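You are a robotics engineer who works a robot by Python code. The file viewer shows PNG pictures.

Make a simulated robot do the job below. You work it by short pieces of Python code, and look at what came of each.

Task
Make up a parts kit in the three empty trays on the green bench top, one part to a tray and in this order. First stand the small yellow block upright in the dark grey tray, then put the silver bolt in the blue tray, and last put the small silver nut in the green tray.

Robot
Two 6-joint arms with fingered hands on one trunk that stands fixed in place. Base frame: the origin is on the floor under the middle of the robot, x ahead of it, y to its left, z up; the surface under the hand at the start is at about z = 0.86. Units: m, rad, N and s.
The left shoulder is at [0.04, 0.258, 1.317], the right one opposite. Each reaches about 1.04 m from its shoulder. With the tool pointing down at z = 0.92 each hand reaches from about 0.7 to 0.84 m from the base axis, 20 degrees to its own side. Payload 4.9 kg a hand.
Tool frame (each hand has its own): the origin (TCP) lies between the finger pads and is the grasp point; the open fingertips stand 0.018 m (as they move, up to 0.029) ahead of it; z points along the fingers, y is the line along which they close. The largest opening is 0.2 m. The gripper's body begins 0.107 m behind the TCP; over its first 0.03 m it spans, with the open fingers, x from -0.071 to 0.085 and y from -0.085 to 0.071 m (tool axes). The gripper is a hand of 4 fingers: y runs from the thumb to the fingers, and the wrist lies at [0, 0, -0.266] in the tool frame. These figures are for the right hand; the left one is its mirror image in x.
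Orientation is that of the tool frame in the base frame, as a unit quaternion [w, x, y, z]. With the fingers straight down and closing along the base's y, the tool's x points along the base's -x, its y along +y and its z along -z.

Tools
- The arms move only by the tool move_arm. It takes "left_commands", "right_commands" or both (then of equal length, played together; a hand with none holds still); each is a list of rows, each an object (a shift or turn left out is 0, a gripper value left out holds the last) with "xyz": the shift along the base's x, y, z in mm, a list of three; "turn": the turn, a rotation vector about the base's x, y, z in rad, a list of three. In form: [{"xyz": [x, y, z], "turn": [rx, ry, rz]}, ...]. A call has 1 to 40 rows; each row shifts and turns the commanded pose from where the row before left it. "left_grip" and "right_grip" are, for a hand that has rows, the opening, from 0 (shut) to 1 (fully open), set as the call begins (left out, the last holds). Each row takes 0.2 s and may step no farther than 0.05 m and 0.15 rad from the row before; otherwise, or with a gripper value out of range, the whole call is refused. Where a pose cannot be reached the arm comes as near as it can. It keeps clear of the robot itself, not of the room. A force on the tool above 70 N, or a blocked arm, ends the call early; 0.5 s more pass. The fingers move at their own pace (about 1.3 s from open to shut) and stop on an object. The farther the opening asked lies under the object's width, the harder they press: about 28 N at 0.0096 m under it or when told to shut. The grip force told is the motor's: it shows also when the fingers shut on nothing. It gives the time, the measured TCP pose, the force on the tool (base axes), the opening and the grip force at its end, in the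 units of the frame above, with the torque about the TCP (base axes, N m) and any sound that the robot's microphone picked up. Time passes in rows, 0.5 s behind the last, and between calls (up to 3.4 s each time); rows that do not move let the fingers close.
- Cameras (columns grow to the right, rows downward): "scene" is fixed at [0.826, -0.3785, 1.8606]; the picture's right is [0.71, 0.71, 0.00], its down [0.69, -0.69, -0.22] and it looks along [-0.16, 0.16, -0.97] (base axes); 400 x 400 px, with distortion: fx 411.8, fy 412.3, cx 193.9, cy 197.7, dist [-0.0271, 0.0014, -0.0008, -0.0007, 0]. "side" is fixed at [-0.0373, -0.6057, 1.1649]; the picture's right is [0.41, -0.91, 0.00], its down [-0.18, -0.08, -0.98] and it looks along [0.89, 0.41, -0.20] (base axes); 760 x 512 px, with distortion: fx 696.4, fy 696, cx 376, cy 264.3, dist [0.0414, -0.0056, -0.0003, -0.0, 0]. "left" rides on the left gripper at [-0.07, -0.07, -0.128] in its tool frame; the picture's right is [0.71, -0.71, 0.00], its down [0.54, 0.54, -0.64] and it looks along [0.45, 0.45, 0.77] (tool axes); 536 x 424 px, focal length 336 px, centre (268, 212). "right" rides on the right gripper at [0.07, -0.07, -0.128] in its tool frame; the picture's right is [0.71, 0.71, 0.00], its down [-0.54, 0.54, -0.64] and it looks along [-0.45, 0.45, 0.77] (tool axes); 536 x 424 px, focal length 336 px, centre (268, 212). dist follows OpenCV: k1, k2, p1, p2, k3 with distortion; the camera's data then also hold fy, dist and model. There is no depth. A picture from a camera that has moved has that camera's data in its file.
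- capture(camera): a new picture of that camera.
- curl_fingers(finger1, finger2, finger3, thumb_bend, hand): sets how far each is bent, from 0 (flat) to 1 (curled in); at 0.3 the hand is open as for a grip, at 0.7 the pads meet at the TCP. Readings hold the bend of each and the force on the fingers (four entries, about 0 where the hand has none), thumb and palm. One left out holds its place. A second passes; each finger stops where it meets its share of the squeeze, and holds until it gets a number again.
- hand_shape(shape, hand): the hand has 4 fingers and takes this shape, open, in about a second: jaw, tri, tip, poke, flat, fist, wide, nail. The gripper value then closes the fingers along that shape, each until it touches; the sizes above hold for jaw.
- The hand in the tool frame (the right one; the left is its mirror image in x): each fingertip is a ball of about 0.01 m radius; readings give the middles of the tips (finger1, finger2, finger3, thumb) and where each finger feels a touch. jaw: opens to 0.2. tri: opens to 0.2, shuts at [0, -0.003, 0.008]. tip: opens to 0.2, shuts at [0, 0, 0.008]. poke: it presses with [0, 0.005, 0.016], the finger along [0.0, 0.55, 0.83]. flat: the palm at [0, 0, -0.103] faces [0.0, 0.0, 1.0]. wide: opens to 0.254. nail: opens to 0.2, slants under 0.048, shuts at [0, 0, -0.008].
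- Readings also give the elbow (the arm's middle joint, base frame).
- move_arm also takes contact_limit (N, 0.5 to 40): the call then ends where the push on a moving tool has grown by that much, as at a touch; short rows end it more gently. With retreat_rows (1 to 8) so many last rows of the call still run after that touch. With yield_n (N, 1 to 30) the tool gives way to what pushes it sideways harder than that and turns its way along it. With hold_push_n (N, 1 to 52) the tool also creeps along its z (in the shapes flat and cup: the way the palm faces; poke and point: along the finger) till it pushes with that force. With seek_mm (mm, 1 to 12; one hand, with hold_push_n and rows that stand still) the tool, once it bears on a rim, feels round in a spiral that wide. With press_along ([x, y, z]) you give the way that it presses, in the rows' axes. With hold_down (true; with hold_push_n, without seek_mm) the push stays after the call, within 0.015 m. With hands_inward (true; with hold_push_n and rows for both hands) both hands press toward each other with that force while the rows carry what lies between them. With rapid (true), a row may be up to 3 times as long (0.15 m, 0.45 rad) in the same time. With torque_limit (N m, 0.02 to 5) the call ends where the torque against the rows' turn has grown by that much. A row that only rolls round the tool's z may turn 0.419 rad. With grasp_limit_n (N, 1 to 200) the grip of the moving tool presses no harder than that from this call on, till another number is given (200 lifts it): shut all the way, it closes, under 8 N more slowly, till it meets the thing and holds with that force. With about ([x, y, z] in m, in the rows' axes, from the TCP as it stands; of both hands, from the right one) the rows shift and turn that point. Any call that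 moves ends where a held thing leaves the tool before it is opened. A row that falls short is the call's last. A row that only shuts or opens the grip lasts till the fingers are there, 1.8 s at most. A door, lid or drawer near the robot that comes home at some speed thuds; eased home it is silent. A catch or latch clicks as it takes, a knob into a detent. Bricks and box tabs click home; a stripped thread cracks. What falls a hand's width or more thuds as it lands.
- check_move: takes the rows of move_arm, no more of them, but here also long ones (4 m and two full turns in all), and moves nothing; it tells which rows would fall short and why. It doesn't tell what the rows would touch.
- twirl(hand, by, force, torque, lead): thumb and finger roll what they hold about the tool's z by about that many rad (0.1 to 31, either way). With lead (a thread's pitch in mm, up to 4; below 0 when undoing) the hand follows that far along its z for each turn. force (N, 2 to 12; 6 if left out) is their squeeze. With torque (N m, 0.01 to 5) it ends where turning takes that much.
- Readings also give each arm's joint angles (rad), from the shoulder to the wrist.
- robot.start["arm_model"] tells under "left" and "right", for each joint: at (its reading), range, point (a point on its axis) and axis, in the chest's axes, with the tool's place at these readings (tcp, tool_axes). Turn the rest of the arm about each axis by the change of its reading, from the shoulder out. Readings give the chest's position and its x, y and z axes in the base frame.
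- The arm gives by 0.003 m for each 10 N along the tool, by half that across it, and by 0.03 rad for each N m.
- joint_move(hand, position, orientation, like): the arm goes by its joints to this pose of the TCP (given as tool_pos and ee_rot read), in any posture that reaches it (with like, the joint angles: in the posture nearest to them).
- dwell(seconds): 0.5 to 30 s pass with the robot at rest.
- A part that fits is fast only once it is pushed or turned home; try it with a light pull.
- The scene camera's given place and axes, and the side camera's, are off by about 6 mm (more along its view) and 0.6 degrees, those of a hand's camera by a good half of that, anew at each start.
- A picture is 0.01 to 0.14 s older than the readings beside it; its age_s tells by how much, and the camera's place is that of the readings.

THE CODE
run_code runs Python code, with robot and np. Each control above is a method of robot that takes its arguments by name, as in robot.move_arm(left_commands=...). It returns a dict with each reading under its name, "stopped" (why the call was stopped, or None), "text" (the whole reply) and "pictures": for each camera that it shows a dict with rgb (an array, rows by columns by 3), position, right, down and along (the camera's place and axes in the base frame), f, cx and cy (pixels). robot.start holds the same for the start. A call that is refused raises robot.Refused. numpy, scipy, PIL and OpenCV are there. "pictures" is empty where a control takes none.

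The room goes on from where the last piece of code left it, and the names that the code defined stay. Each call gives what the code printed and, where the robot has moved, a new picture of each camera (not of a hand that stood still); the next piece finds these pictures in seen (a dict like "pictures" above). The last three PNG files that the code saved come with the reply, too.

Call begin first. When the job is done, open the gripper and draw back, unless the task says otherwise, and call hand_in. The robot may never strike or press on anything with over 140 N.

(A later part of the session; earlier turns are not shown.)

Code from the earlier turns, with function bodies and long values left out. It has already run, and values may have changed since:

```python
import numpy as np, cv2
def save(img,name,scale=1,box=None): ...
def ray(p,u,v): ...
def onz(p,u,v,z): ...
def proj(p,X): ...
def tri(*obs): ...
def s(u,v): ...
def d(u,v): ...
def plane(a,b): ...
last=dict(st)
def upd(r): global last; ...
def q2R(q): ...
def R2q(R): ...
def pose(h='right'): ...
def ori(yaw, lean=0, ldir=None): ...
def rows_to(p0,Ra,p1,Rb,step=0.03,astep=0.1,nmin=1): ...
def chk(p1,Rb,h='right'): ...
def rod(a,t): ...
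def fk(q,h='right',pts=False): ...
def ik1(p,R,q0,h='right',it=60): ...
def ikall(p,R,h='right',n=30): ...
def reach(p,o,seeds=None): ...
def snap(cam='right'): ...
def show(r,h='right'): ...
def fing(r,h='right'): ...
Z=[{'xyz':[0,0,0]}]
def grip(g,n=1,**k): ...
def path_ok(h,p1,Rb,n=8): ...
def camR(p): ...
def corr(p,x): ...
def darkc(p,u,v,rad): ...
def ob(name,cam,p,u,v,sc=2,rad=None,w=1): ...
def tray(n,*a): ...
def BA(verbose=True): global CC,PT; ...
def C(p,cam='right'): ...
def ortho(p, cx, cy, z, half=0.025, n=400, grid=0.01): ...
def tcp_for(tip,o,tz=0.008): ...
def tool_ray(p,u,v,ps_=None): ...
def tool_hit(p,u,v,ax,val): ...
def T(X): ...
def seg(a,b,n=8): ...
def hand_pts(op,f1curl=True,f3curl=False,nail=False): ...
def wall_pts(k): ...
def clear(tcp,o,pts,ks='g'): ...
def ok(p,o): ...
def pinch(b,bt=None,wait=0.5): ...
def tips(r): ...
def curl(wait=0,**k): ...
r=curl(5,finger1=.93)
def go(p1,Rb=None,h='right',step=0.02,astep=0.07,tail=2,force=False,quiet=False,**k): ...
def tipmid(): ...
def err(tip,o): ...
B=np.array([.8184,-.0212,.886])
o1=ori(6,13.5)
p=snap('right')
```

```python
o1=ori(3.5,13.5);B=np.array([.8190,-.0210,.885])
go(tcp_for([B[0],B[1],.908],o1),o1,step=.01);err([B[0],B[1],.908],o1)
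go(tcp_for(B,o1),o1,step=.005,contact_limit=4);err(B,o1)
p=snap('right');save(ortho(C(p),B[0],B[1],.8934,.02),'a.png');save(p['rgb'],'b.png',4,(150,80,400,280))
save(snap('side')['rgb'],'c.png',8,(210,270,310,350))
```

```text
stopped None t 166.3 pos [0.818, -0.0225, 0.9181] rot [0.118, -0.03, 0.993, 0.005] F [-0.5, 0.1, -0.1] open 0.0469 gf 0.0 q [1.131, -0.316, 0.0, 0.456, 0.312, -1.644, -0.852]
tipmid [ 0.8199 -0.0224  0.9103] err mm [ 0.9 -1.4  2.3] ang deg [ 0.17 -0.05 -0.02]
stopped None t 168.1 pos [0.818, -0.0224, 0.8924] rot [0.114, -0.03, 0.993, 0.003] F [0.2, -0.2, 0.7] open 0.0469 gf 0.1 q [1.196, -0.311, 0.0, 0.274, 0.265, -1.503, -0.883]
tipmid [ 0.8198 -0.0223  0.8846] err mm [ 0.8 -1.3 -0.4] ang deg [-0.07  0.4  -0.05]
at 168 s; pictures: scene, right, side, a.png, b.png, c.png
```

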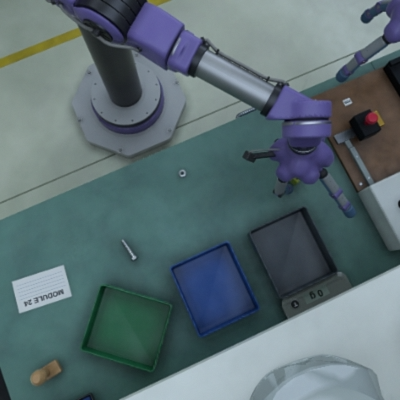

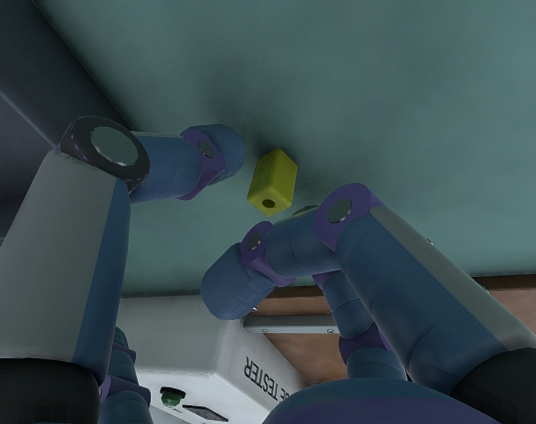

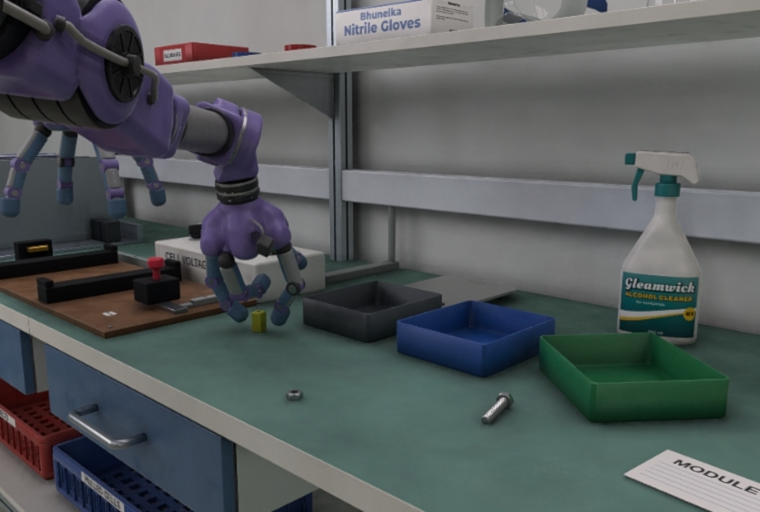

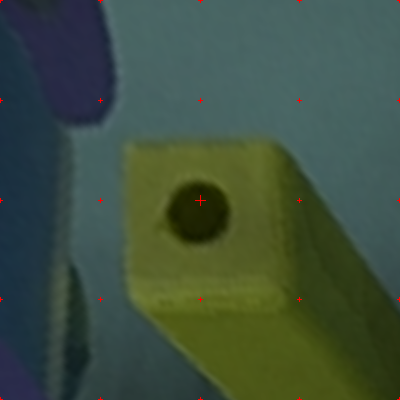

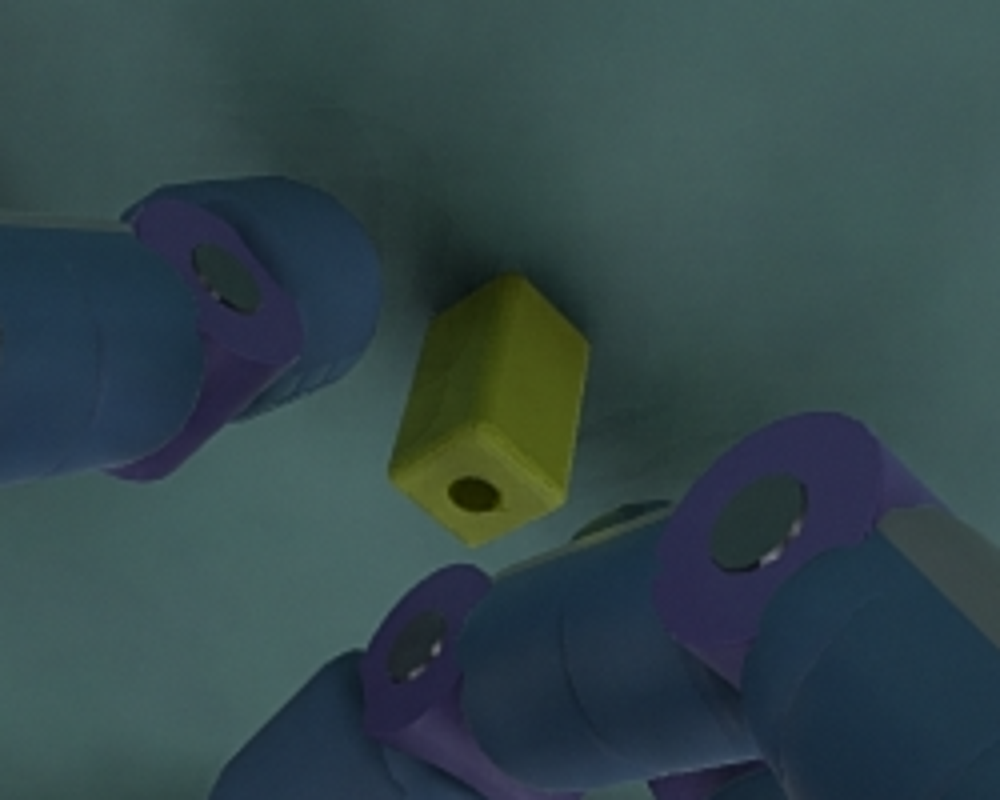

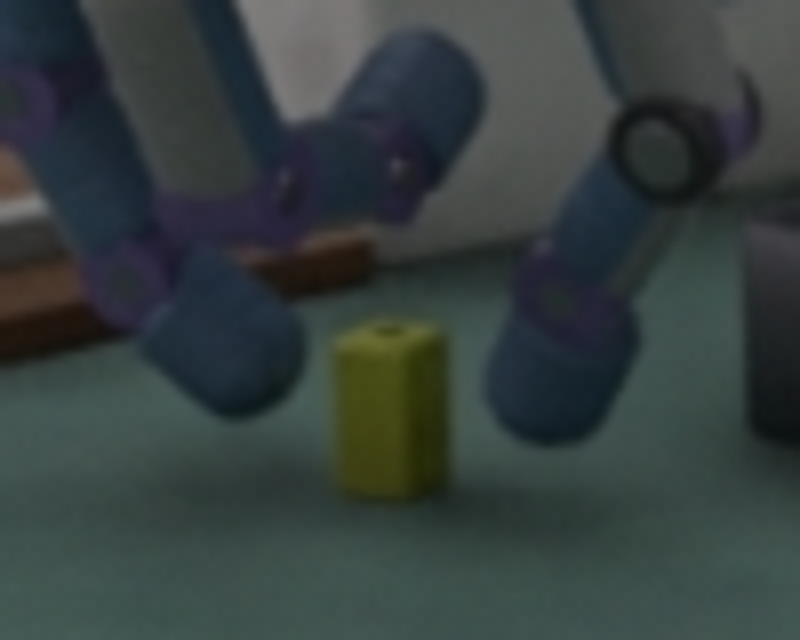

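```python
def nudge(dmm,n=1,tail=2,**k):
    r=upd(robot.move_arm(right_commands=[{'xyz':(np.array(dmm,float)/n).tolist()}]*n+Z*tail,**k));show(r);return r
nudge([-1.6,1.2,-1.0],grasp_limit_n=6)
tips(curl(1.5,finger2=.655,thumb_bend=.655))
p1=snap('right');s1=snap('side')
tips(curl(1.5,finger2=.70,thumb_bend=.70))
r=upd(robot.dwell(seconds=1));tips(r);print(r['text'][r['text'].find('right_tool_pos'):])
p2=snap('right');s2=snap('side')
save(np.hstack([p1['rgb'][100:260,180:380],p2['rgb'][100:260,180:380]]),'a.png',4)
save(np.hstack([s1['rgb'][270:350,210:310],s2['rgb'][270:350,210:310]]),'b.png',8)
```

```text
stopped None t 168.8 pos [0.8153, -0.0204, 0.89] rot [0.114, -0.03, 0.993, 0.003] F [-0.2, 1.2, -1.0] open 0.0469 gf 0.0 q [1.169, -0.314, 0.0, 0.316, 0.267, -1.525, -0.876]
t 171.6 bend [0.93, 0.65, 0.0, 0.65] f2 [-0.0002  0.0224  0.0072] th [ 0.0003 -0.0218  0.0073] gap 0.0242 mid 0.0003 ff [0.0, 0.0, 0.0, 0.0, 0.0, 0.0] gf 0.1 F [0.3, -0.5, -0.3]
t 174.3 bend [0.93, 0.65, 0.0, 0.69] f2 [-0.0004  0.0205  0.0094] th [-0.0005 -0.0135  0.0092] gap 0.0140 mid 0.0035 ff [0.0, 2.1, 0.1, 0.0, 2.7, 0.0] gf 1.9 F [0.7, -0.5, 2.5]
t 175.3 bend [0.93, 0.65, 0.0, 0.69] f2 [-0.0004  0.0205  0.0094] th [-0.0005 -0.0135  0.0092] gap 0.0140 mid 0.0035 ff [0.0, 2.1, 0.0, 0.0, 2.7, 0.0] gf 2.2 F [0.7, 0.4, 1.9]
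right_tool_pos: [0.8151, -0.0205, 0.8911]
right_ee_rot: [0.114, -0.03, 0.993, 0.003]
right_force: [0.7, 0.4, 1.9]
right_mean force: [-0.01, -0.28, 2.03]
right_torque: [0.0, 0.0, 0.04]
right_opening: 0.0416
right_grip_force: 2.2
right_shape: fingers
right_bend: [0.93, 0.65, 0.0, 0.69]
right_finger forces: [0.0, 2.1, 0.0, 0.0, 2.7, 0.0]
right_fingertips: [[-0.0238, 0.0006, -0.0411], [-0.0004, 0.0205, 0.0094], [-0.1456, 0.0005, -0.0133], [-0.0005, -0.0135, 0.0092]]
right_touch: [-, [0.0001, 0.0117, 0.0105], -, [0.0005, -0.0049, 0.009]]
right_joint angles: [1.169, -0.314, 0.0, 0.318, 0.267, -1.527, -0.876]
right_elbow: [0.3764, -0.1404, 1.2082]
chest position: [0.0007, -0.0003, 1.3184]
chest axes: [[1.0, 0.0, 0.0001], [0.0, 1.0, 0.0], [-0.0001, 0.0, 1.0]]
at 175 s; pictures: scene, right, side, a.png, b.png
```

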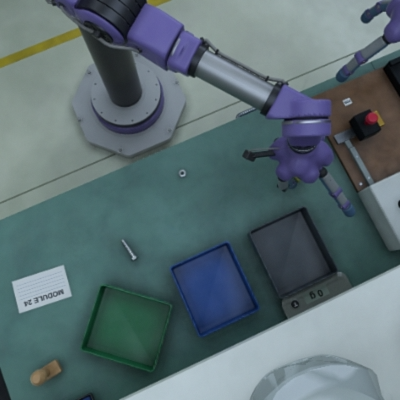

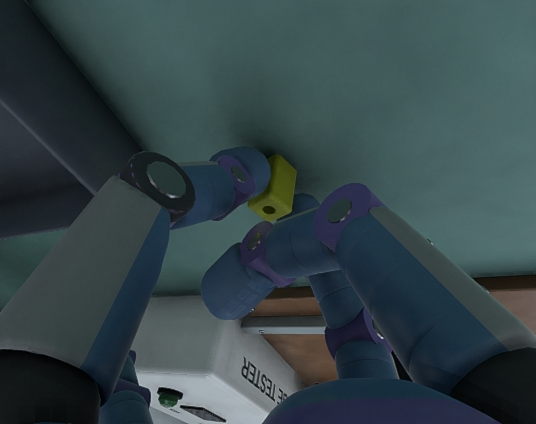

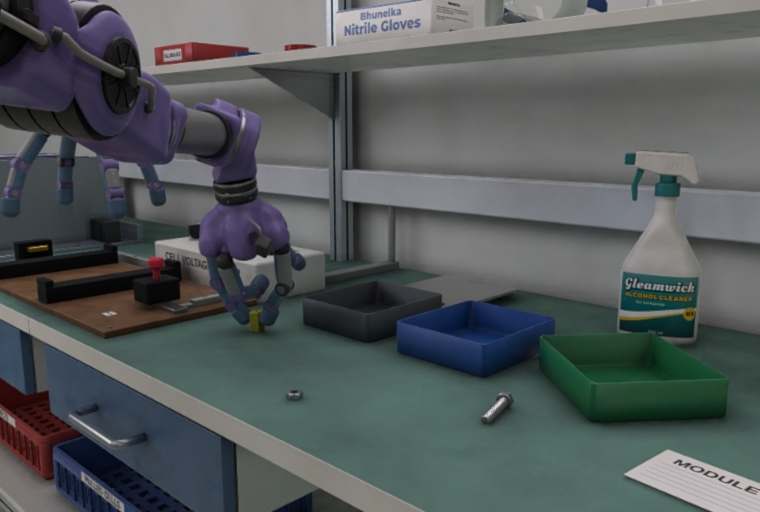

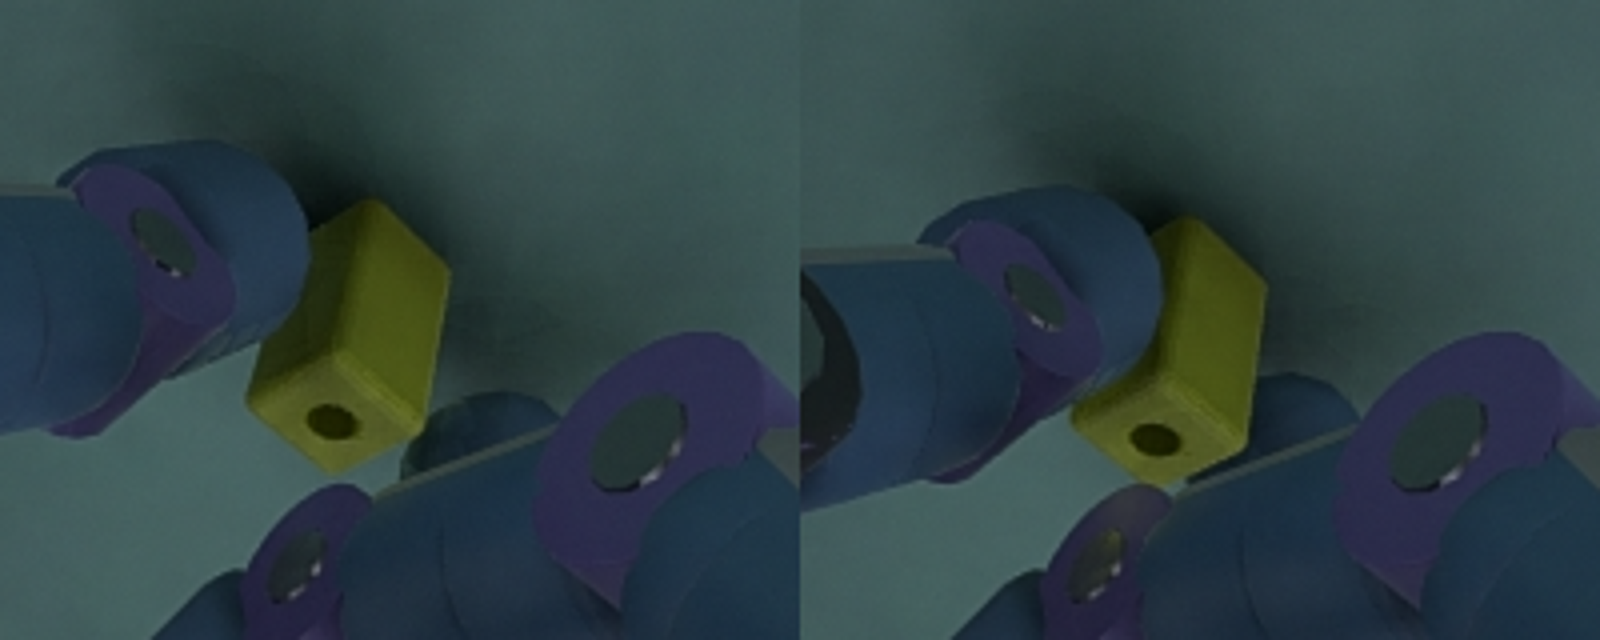

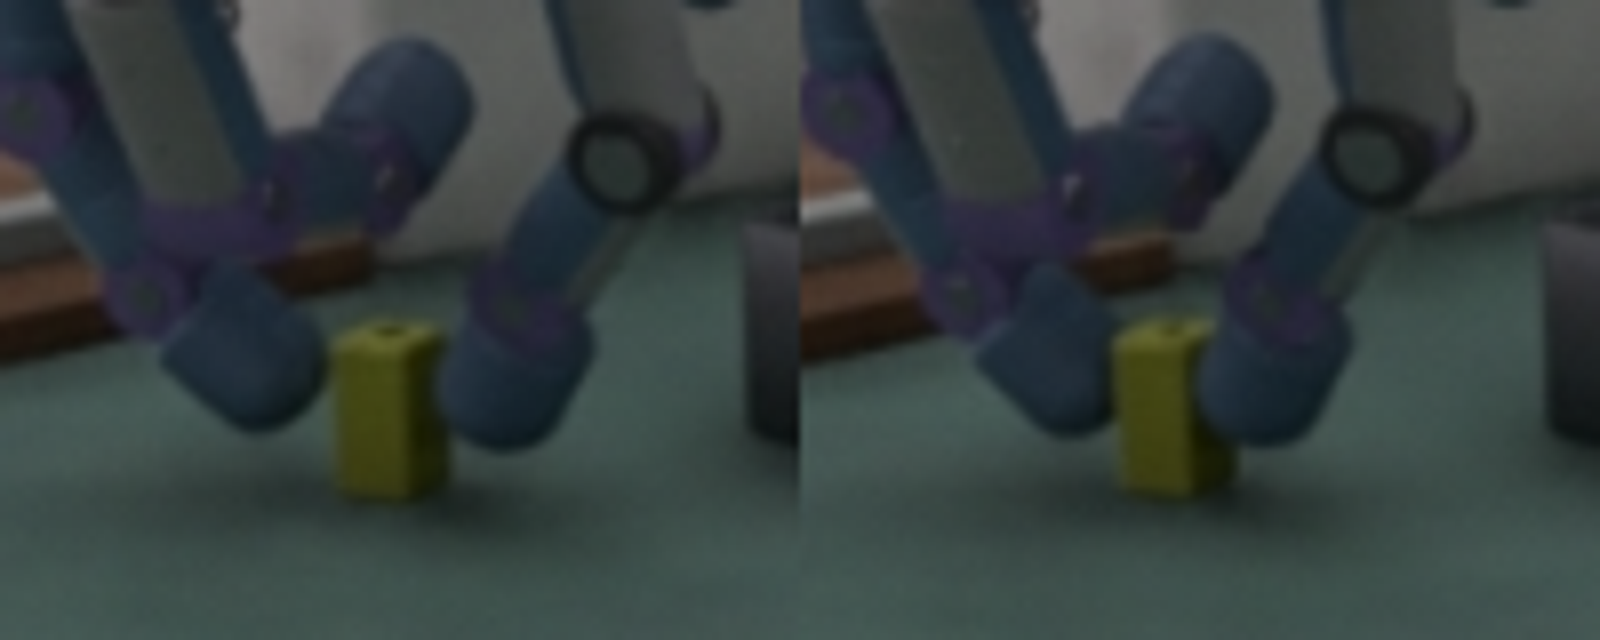

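```python
zpick=pose()[0][2]
r=nudge([0,0,18],n=4);tips(r)
p=snap('right');save(np.hstack([p2['rgb'][100:260,180:380],p['rgb'][100:260,180:380]]),'a.png',4)
save(snap('side')['rgb'],'b.png',8,(210,260,310,350))
def hand_pts(op,f1curl=True,f3curl=False):
    t=op/2+.01;pts=[]
    for sg in(1,-1):
        for dx in(-.003,.003):
            pts+=seg([dx,sg*t,.008],[dx,sg*(t+.017),-.018])+seg([dx,sg*(t+.017),-.018],[dx,sg*(t*.75+.049),-.05])+seg([dx,sg*(t*.75+.049),-.05],[dx,sg*.055,-.108])
    for sg,cu in((1,f1curl),(-1,f3curl)):
        for dy in(-.002,.002):
            if cu: pts+=seg([sg*.055,dy,-.108],[sg*.040,dy,-.046])+seg([sg*.040,dy,-.046],[0,dy,-.032])
            else: pts+=seg([sg*.055,dy,-.108],[sg*.145,dy,-.012],20)
    return np.array(pts)
hp=hand_pts(.03)
for L in(30,32,34,36):
    best=[]
    for x in np.arange(.91,.945,.005):
        for y in np.arange(-.175,-.14,.005):
            for az in(-10,-5,0,5,10,15,20):
                o=ori(az,L);tc=tcp_for([x,y,.888],o)
                wr=tc+o.apply([0,0,-.266])
                if np.linalg.norm(wr-[.04,-.258,1.317])>.775:continue
                best.append((clear(tc,o,hp),x,y,az))
    best.sort(reverse=True);k=0
    for c,x,y,az in best:
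        o=ori(az,L);q=reach(tcp_for([x,y,.888],o),o,[[1.03,-0.15,0,0.52,0.18,-1.21,-1.09]])
        if q is not None and q[3]>.3:
            print(L,np.round([c,x,y,az],4),q.round(2));k+=1
            if k>2:break
for sp in ([.79,-.165],[.78,-.18],[.795,-.15]):
    print(sp,[ok(tcp_for([*sp,z],ori(10,L)),ori(10,L)) for L in (13.5,34) for z in (.885,.96)])
```

```text
stopped None t 176.5 pos [0.8149, -0.0194, 0.909] rot [0.114, -0.03, 0.993, 0.003] F [-0.4, -0.1, -0.2] open 0.0416 gf 2.2 q [1.14, -0.319, 0.0, 0.412, 0.295, -1.613, -0.853]
t 176.5 bend [0.93, 0.65, 0.0, 0.69] f2 [-0.0004  0.0205  0.0094] th [-0.0005 -0.0135  0.0092] gap 0.0140 mid 0.0035 ff [0.1, 2.0, 0.0, 0.0, 2.1, 0.0] gf 2.2 F [-0.4, -0.1, -0.2]
30 [ 0.0034  0.915  -0.16   15.    ] [ 1.12 -0.08  0.    0.38  0.39 -1.16 -1.48]
30 [ 0.002  0.915 -0.155 15.   ] [ 1.13 -0.09  0.    0.37  0.38 -1.15 -1.47]
30 [ 0.002  0.91  -0.16  20.   ] [ 1.1  -0.07  0.    0.43  0.47 -1.2  -1.58]
32 [ 0.0061  0.92   -0.155  20.    ] [ 1.14 -0.07  0.    0.34  0.45 -1.11 -1.62]
32 [ 0.0048  0.92   -0.15   20.    ] [ 1.14 -0.08  0.    0.33  0.44 -1.1  -1.62]
32 [ 0.0047  0.925  -0.155  10.    ] [ 1.15 -0.1   0.    0.32  0.3  -1.06 -1.38]
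34 [ 0.0079  0.93   -0.155  15.    ] [ 1.14 -0.08  0.    0.32  0.37 -1.03 -1.53]
34 [ 0.0075  0.925  -0.155  20.    ] [ 1.11 -0.07  0.    0.37  0.46 -1.08 -1.64]
34 [ 0.0072  0.93   -0.15   15.    ] [ 1.15 -0.09  0.    0.3   0.36 -1.02 -1.53]
36 [ 0.008  0.935 -0.15  15.   ] [ 1.12 -0.09  0.    0.34  0.37 -0.99 -1.55]
36 [ 0.0078  0.935  -0.155  15.    ] [ 1.11 -0.08  0.    0.35  0.37 -1.   -1.55]
36 [ 0.0074  0.93   -0.15   20.    ] [ 1.1  -0.07  0.    0.39  0.46 -1.04 -1.66]
[0.79, -0.165] ['OK   ', 'OK   ', 'OK   ', 'OK   ']
[0.78, -0.18] ['OK   ', 'OK   ', 'OK   ', 'OK   ']
[0.795, -0.15] ['OK   ', 'OK   ', 'OK   ', 'OK   ']
at 177 s; pictures: scene, right, side, a.png, b.png
```

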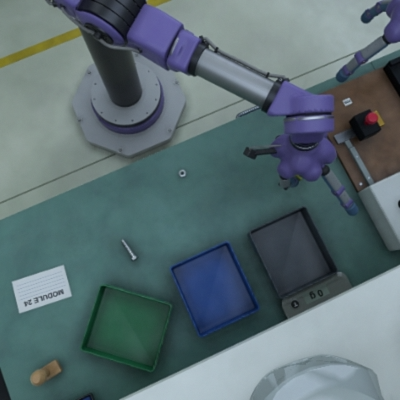

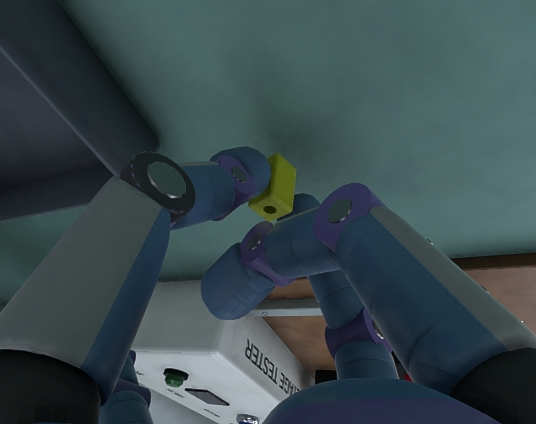

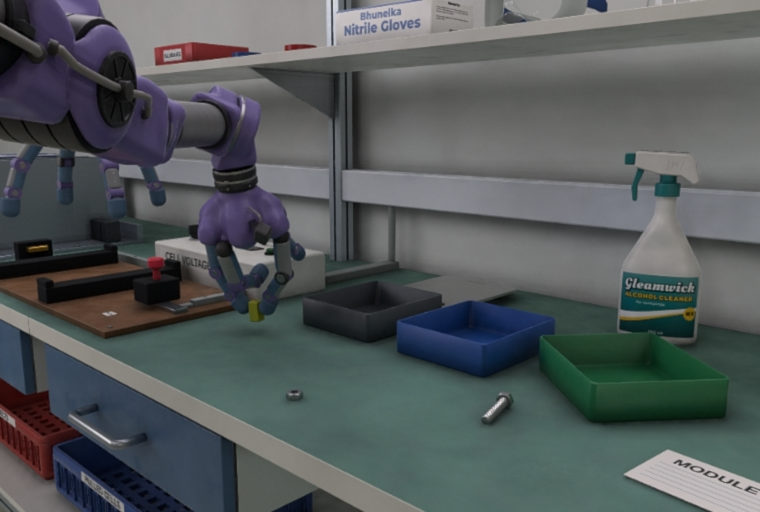

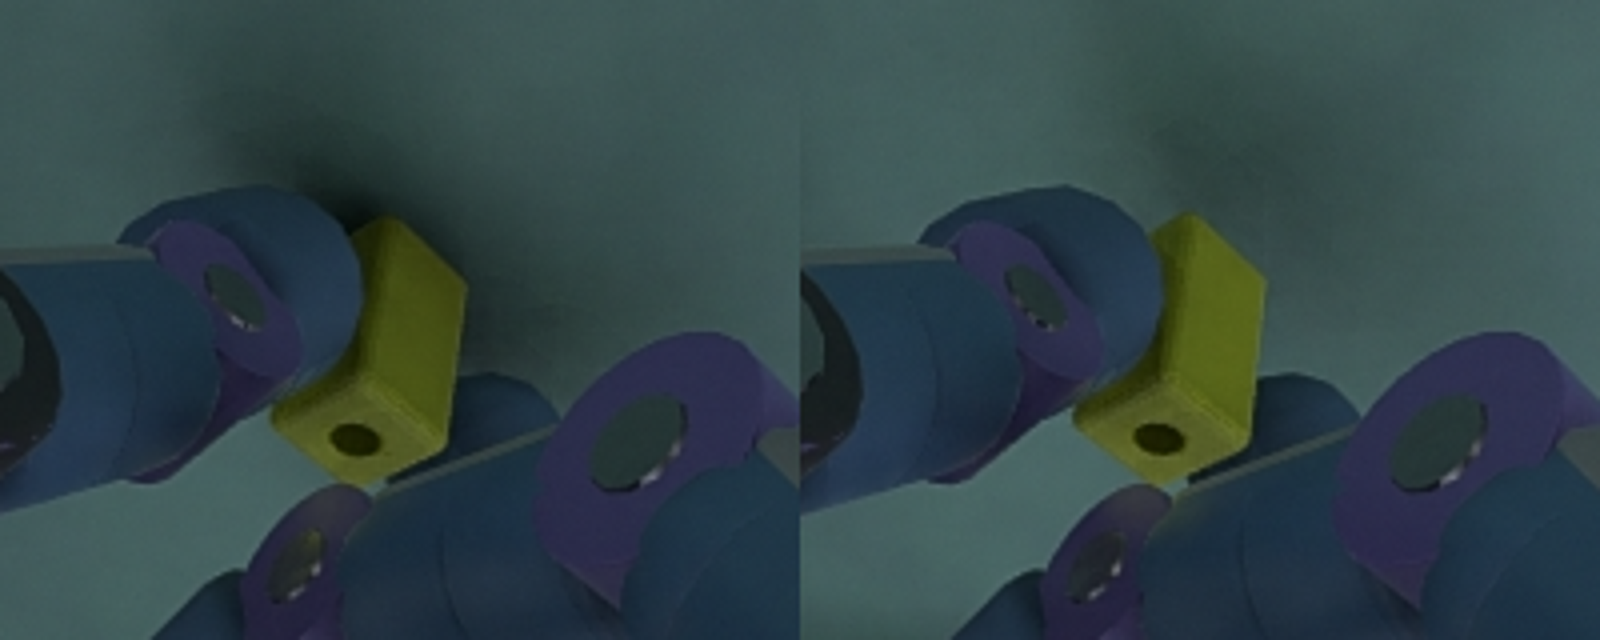

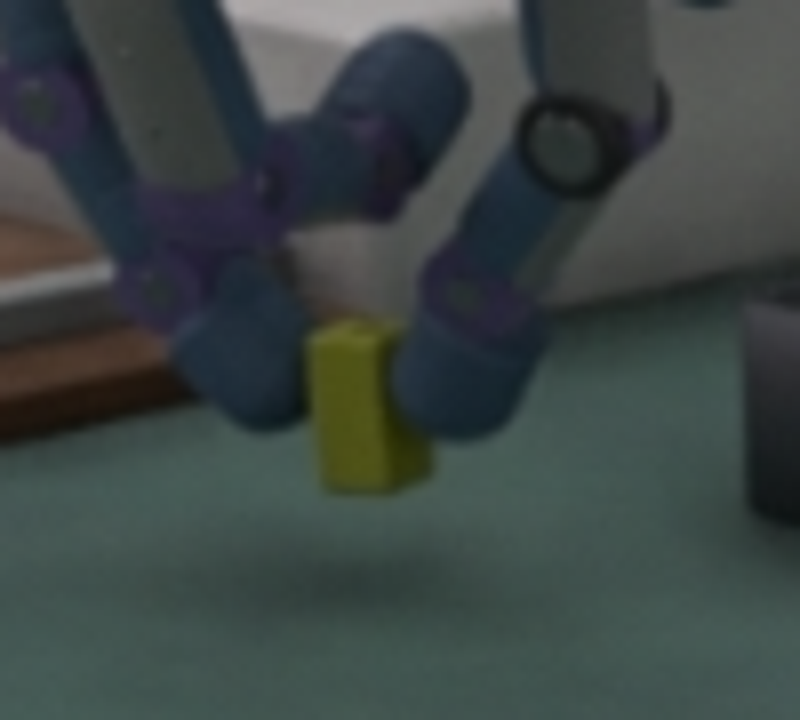

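```python
o2=ori(15,13.3)
go([.778,-.165,.915],o2,step=.015)
r=go([.778,-.165,zpick+.004],o2,step=.006);tips(r)
for i in range(6):
    r=nudge([0,0,-1],tail=3)
    print(r['right_mean force'])
    if r['right_mean force'][2]>0.7:break
tips(r)
save(snap('right')['rgb'][100:260,180:380],'a.png',4)
sp=snap('side');u,v=proj(C(sp,'side'),tipmid());save(sp['rgb'],'b.png',8,(int(u)-50,int(v)-45,int(u)+50,int(v)+35))
```

```text
stopped None t 179.3 pos [0.7792, -0.1653, 0.9152] rot [0.116, -0.127, 0.985, 0.016] F [0.3, 0.0, 0.1] open 0.0416 gf 1.9 q [0.808, -0.129, 0.0, 1.063, 0.627, -2.016, -1.084]
stopped None t 180.5 pos [0.7767, -0.1637, 0.8955] rot [0.118, -0.131, 0.984, 0.014] F [0.6, 0.2, -0.4] open 0.0416 gf 2.1 q [0.789, -0.131, 0.0, 1.047, 0.588, -1.958, -1.124]
t 180.5 bend [0.93, 0.65, 0.0, 0.69] f2 [-0.0004  0.0205  0.0094] th [-0.0005 -0.0135  0.0092] gap 0.0140 mid 0.0035 ff [0.0, 2.1, 0.1, 0.0, 2.0, 0.0] gf 2.1 F [0.6, 0.2, -0.4]
stopped None t 181.4 pos [0.7777, -0.1628, 0.8928] rot [0.118, -0.131, 0.984, 0.014] F [1.0, -0.4, 0.5] open 0.0416 gf 1.7 q [0.787, -0.131, 0.0, 1.047, 0.586, -1.955, -1.126]
[-0.07, 0.06, 0.07]
stopped None t 182.3 pos [0.7772, -0.1641, 0.8927] rot [0.118, -0.131, 0.984, 0.014] F [0.7, -0.8, 0.4] open 0.0417 gf 2.0 q [0.787, -0.131, 0.0, 1.045, 0.585, -1.953, -1.127]
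[-0.05, 0.18, -0.09]
stopped None t 183.2 pos [0.7764, -0.1642, 0.8919] rot [0.118, -0.131, 0.984, 0.014] F [0.9, -0.2, -0.3] open 0.0417 gf 2.6 q [0.785, -0.131, 0.0, 1.044, 0.583, -1.95, -1.129]
[0.03, -0.23, -0.3]
stopped None t 184.1 pos [0.7778, -0.1657, 0.8907] rot [0.118, -0.131, 0.984, 0.014] F [-0.2, -0.1, 0.9] open 0.0417 gf 1.8 q [0.785, -0.131, 0.0, 1.042, 0.583, -1.946, -1.131]
[-0.18, 0.02, 1.09]
t 184.1 bend [0.93, 0.65, 0.0, 0.69] f2 [-0.0004  0.0205  0.0094] th [-0.0005 -0.0135  0.0092] gap 0.0140 mid 0.0035 ff [0.0, 2.0, 0.0, 0.0, 2.5, 0.0] gf 1.8 F [-0.2, -0.1, 0.9]
at 184 s; pictures: scene, right, side, a.png, b.png
```

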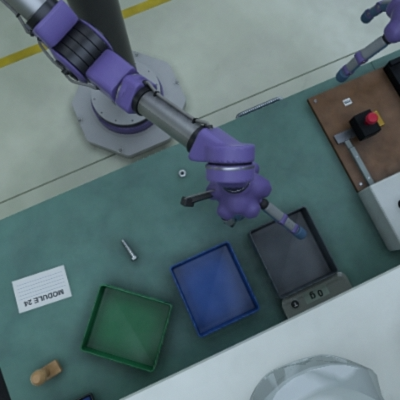

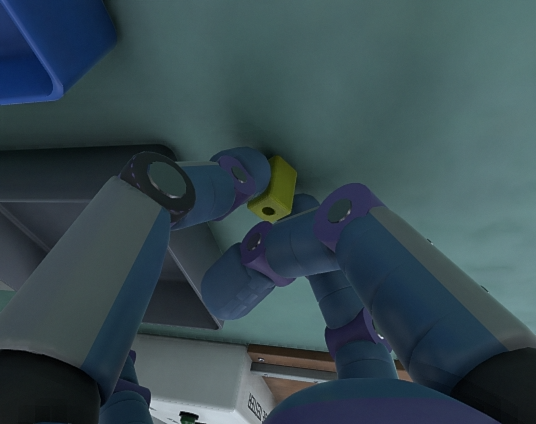

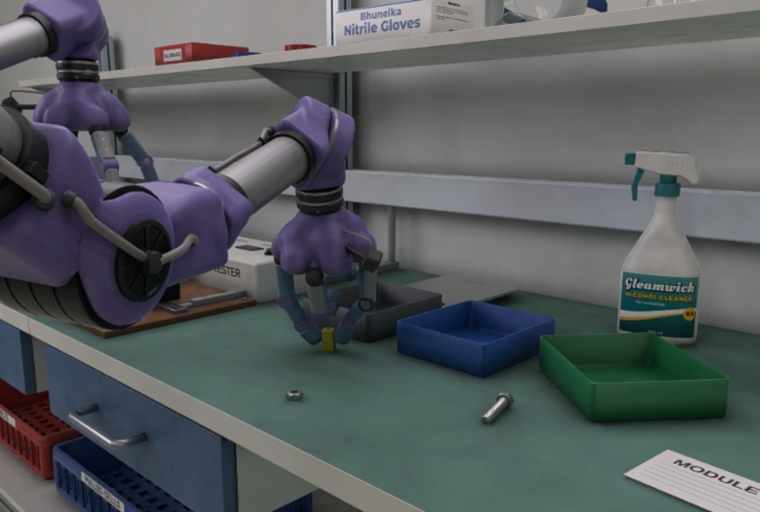

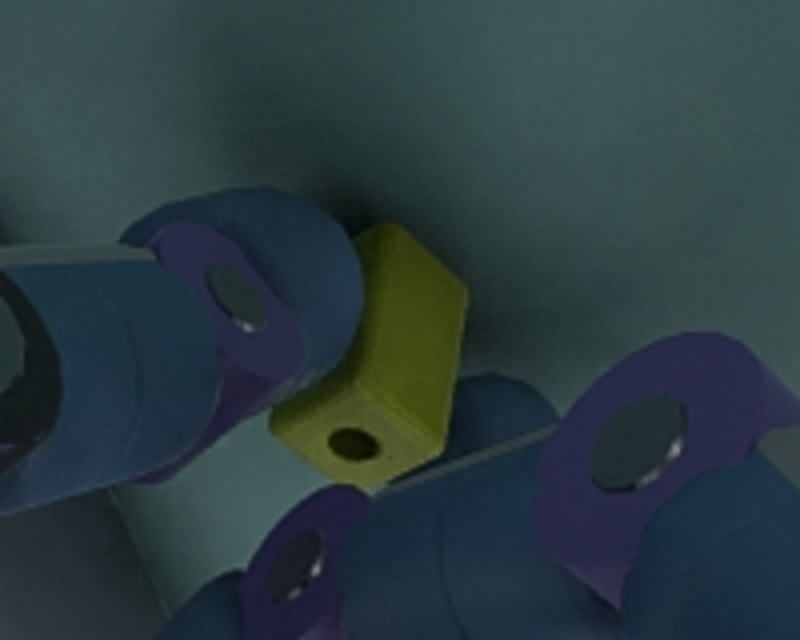

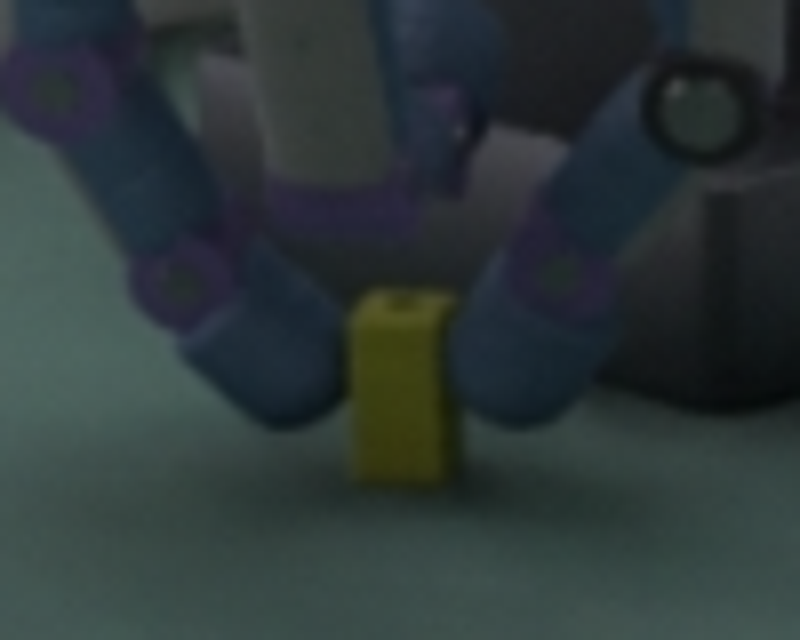

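```python
tips(curl(1.5,finger2=.62,thumb_bend=.62))
p=snap('right');tm=tipmid();print(tm)
save(np.hstack([ortho(C(p),tm[0],tm[1],.8934,.02),p['rgb'][100:260,180:380].repeat(3,0).repeat(3,1)[:400]]),'a.png')
def sidecrop(name,X=None,sc=8,w=50,h=40):
    sp=snap('side');u,v=proj(C(sp,'side'),tipmid() if X is None else X);save(sp['rgb'],name,sc,(int(u)-w,int(v)-h-5,int(u)+w,int(v)+h-5))
sidecrop('b.png')
```

```text
t 186.9 bend [0.93, 0.61, 0.0, 0.62] f2 [-0.0002  0.0307  0.0093] th [ 0.0008 -0.0292  0.0085] gap 0.0399 mid 0.0008 ff [0.0, 0.0, 0.0, 0.1, 0.0, 0.0] gf 0.1 F [0.2, -0.2, -0.1]
[ 0.7786 -0.163   0.8809]
at 187 s; pictures: scene, right, side, a.png, b.png
```

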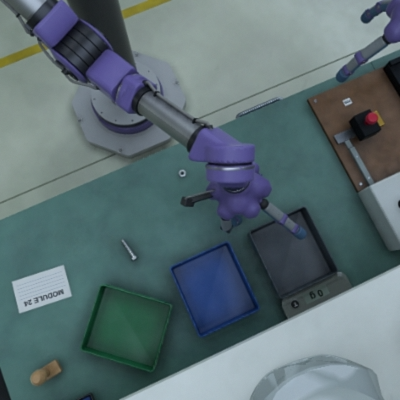

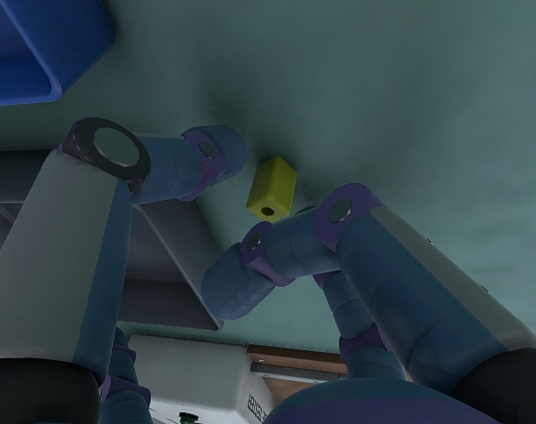

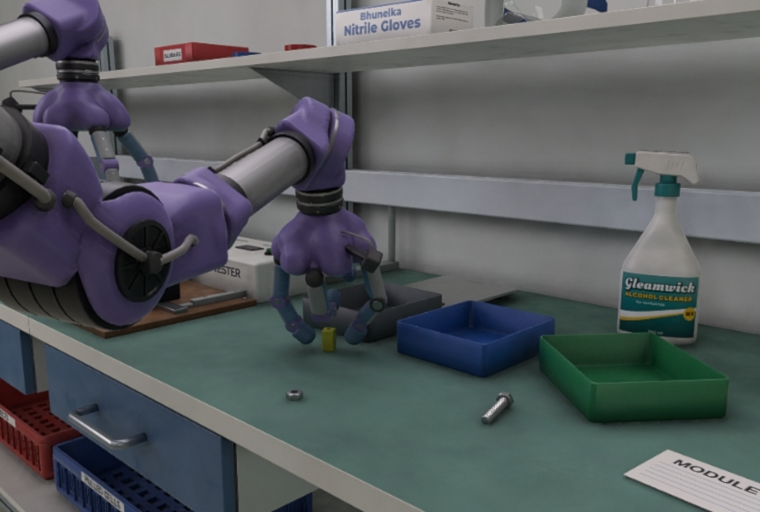

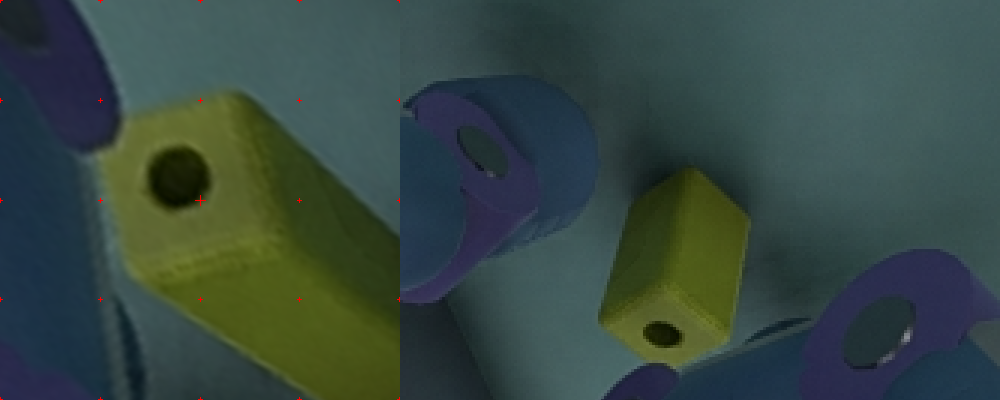

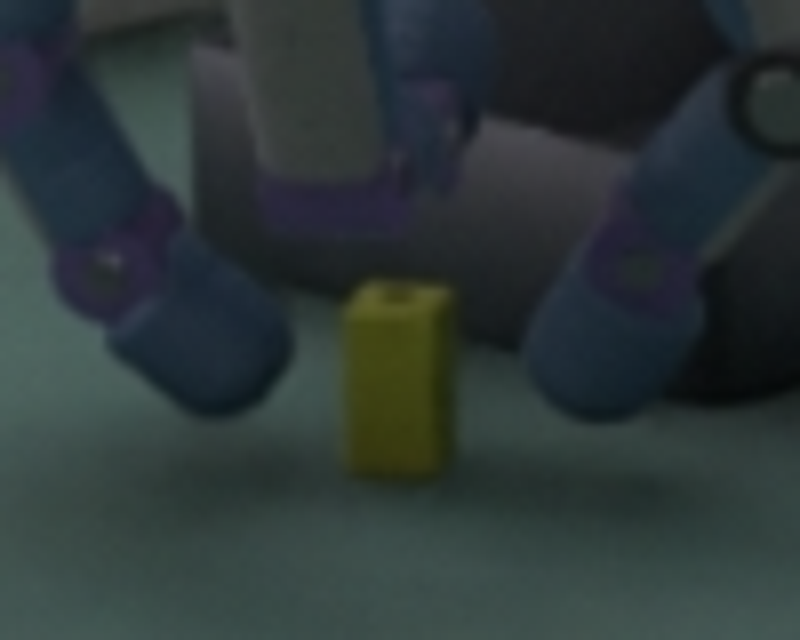

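```python
B2=np.array([.7809,-.1608,.8865]);o3=ori(15,34)
go(tcp_for(B2+[0,0,.002],o2),o2)
go(tcp_for(B2,o3),o3,astep=.04);err(B2,o3)
p=snap('right');tm=tipmid();print(tm)
save(np.hstack([ortho(C(p),tm[0],tm[1],.8934,.02),p['rgb'][100:260,180:380].repeat(3,0).repeat(3,1)[:400]]),'a.png')
sidecrop('b.png')
```

```text
stopped None t 187.6 pos [0.7796, -0.1611, 0.8971] rot [0.111, -0.132, 0.985, 0.014] F [-0.3, 0.0, -0.2] open 0.0474 gf 0.1 q [0.808, -0.134, 0.0, 1.019, 0.59, -1.965, -1.115]
stopped None t 190.1 pos [0.7766, -0.1639, 0.894] rot [0.29, -0.125, 0.948, 0.036] F [-0.4, 0.3, 0.7] open 0.0474 gf 0.0 q [0.504, -0.122, 0.0, 1.412, 0.496, -1.597, -1.33]
tipmid [ 0.7809 -0.1628  0.8874] err mm [ 0.  -2.   0.9] ang deg [-0.24 -0.05 -0.05]
[ 0.7806 -0.1624  0.887 ]
at 190 s; pictures: scene, right, side, a.png, b.png
```

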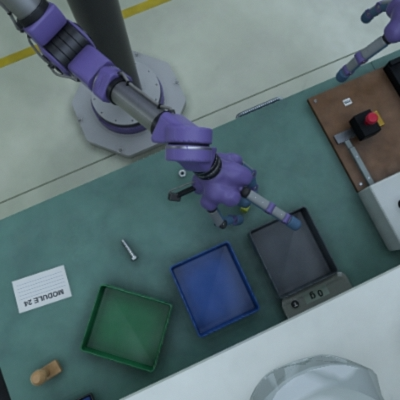

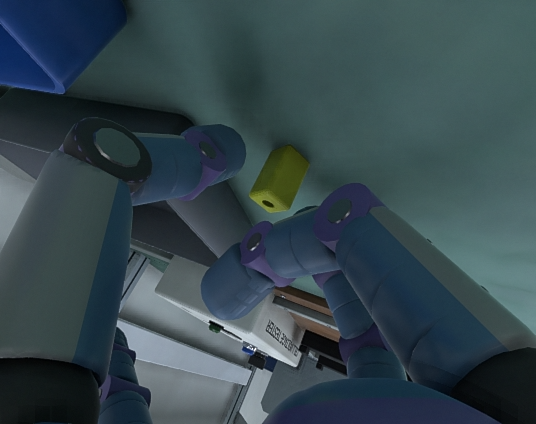

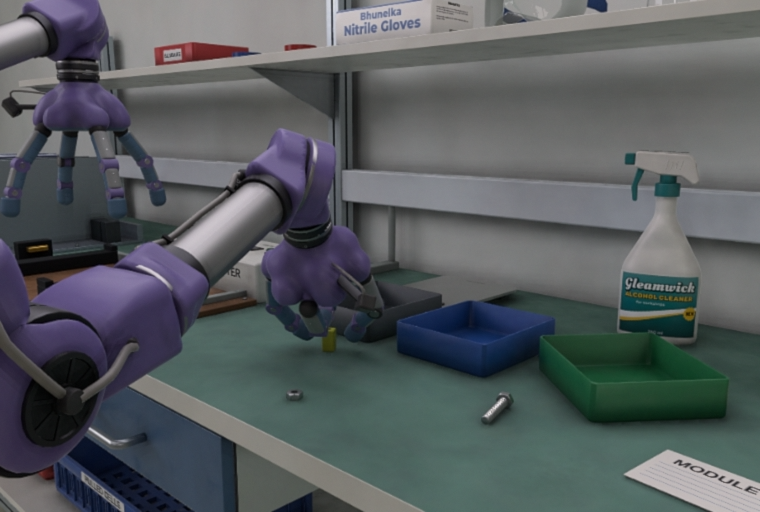

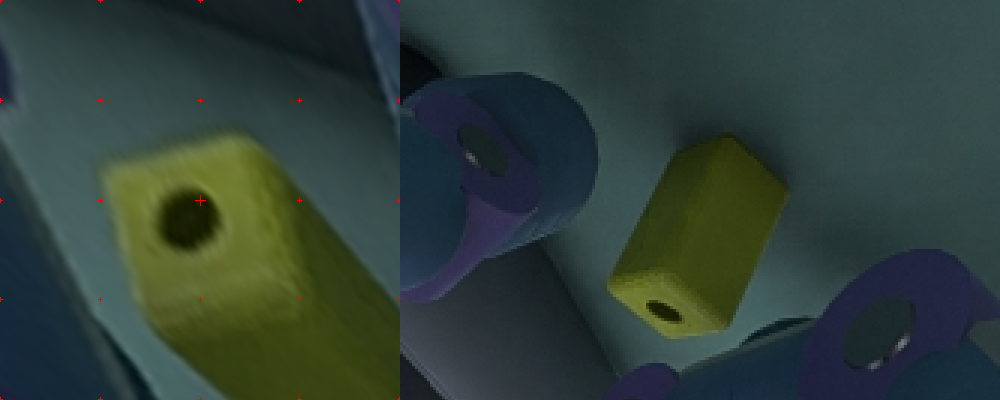

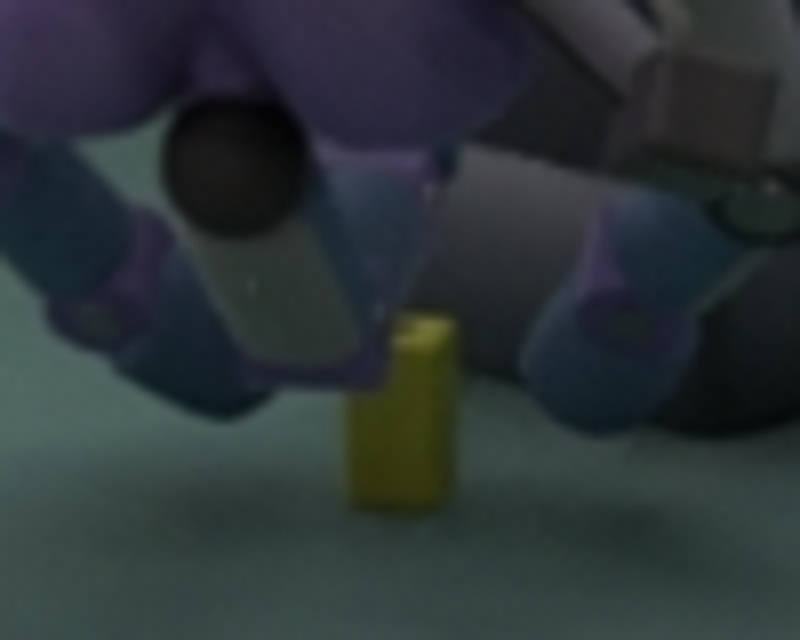

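```python
nudge([-0.7,1.3,-1.5])
tips(curl(2,finger2=.65,thumb_bend=.65))
tips(curl(1.5,finger2=.664,thumb_bend=.66))
p1=snap('right')
tips(curl(2,finger2=.70,thumb_bend=.70))
r=upd(robot.dwell(seconds=1));tips(r);show(r);print(r['right_touch'],r['right_mean force'])
p2=snap('right')
save(np.hstack([p1['rgb'][100:260,180:380],p2['rgb'][100:260,180:380]]),'a.png',4)
sidecrop('b.png')
```

```text
stopped None t 190.8 pos [0.7758, -0.1613, 0.8922] rot [0.29, -0.125, 0.948, 0.037] F [-0.8, -0.1, -0.1] open 0.0474 gf 0.1 q [0.501, -0.127, 0.0, 1.414, 0.49, -1.593, -1.33]
t 194.1 bend [0.93, 0.65, 0.0, 0.65] f2 [-0.0001  0.0219  0.0076] th [ 0.0006 -0.0224  0.0081] gap 0.0243 mid -0.0003 ff [0.0, 0.0, 0.0, 0.1, 0.0, 0.1] gf 0.0 F [-0.4, -0.2, -0.1]
t 196.4 bend [0.93, 0.66, 0.0, 0.66] f2 [0.0001 0.0194 0.0072] th [ 0.0002 -0.0197  0.0079] gap 0.0191 mid -0.0001 ff [0.1, 0.0, 0.0, 0.1, 0.0, 0.0] gf 0.0 F [-0.9, 0.8, -0.8]
t 199.8 bend [0.93, 0.65, 0.0, 0.69] f2 [-0.0006  0.0191  0.0093] th [-0.0002 -0.0146  0.009 ] gap 0.0137 mid 0.0022 ff [0.1, 2.0, 0.0, 0.1, 2.7, 0.0] gf 2.5 F [0.3, -0.6, 1.9]
t 200.8 bend [0.93, 0.65, 0.0, 0.69] f2 [-0.0006  0.0191  0.0093] th [-0.0002 -0.0146  0.009 ] gap 0.0137 mid 0.0022 ff [0.1, 2.1, 0.1, 0.0, 2.8, 0.1] gf 2.5 F [-0.3, -0.1, 2.4]
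stopped None t 200.8 pos [0.7757, -0.1614, 0.8924] rot [0.29, -0.125, 0.948, 0.037] F [-0.3, -0.1, 2.4] open 0.0422 gf 2.5 q [0.501, -0.126, 0.0, 1.414, 0.49, -1.593, -1.33]
[None, [0.0006, 0.0112, 0.0095], None, [0.0002, -0.0058, 0.0091]] [0.2, -0.57, 2.35]
at 201 s; pictures: scene, right, side, a.png, b.png
```

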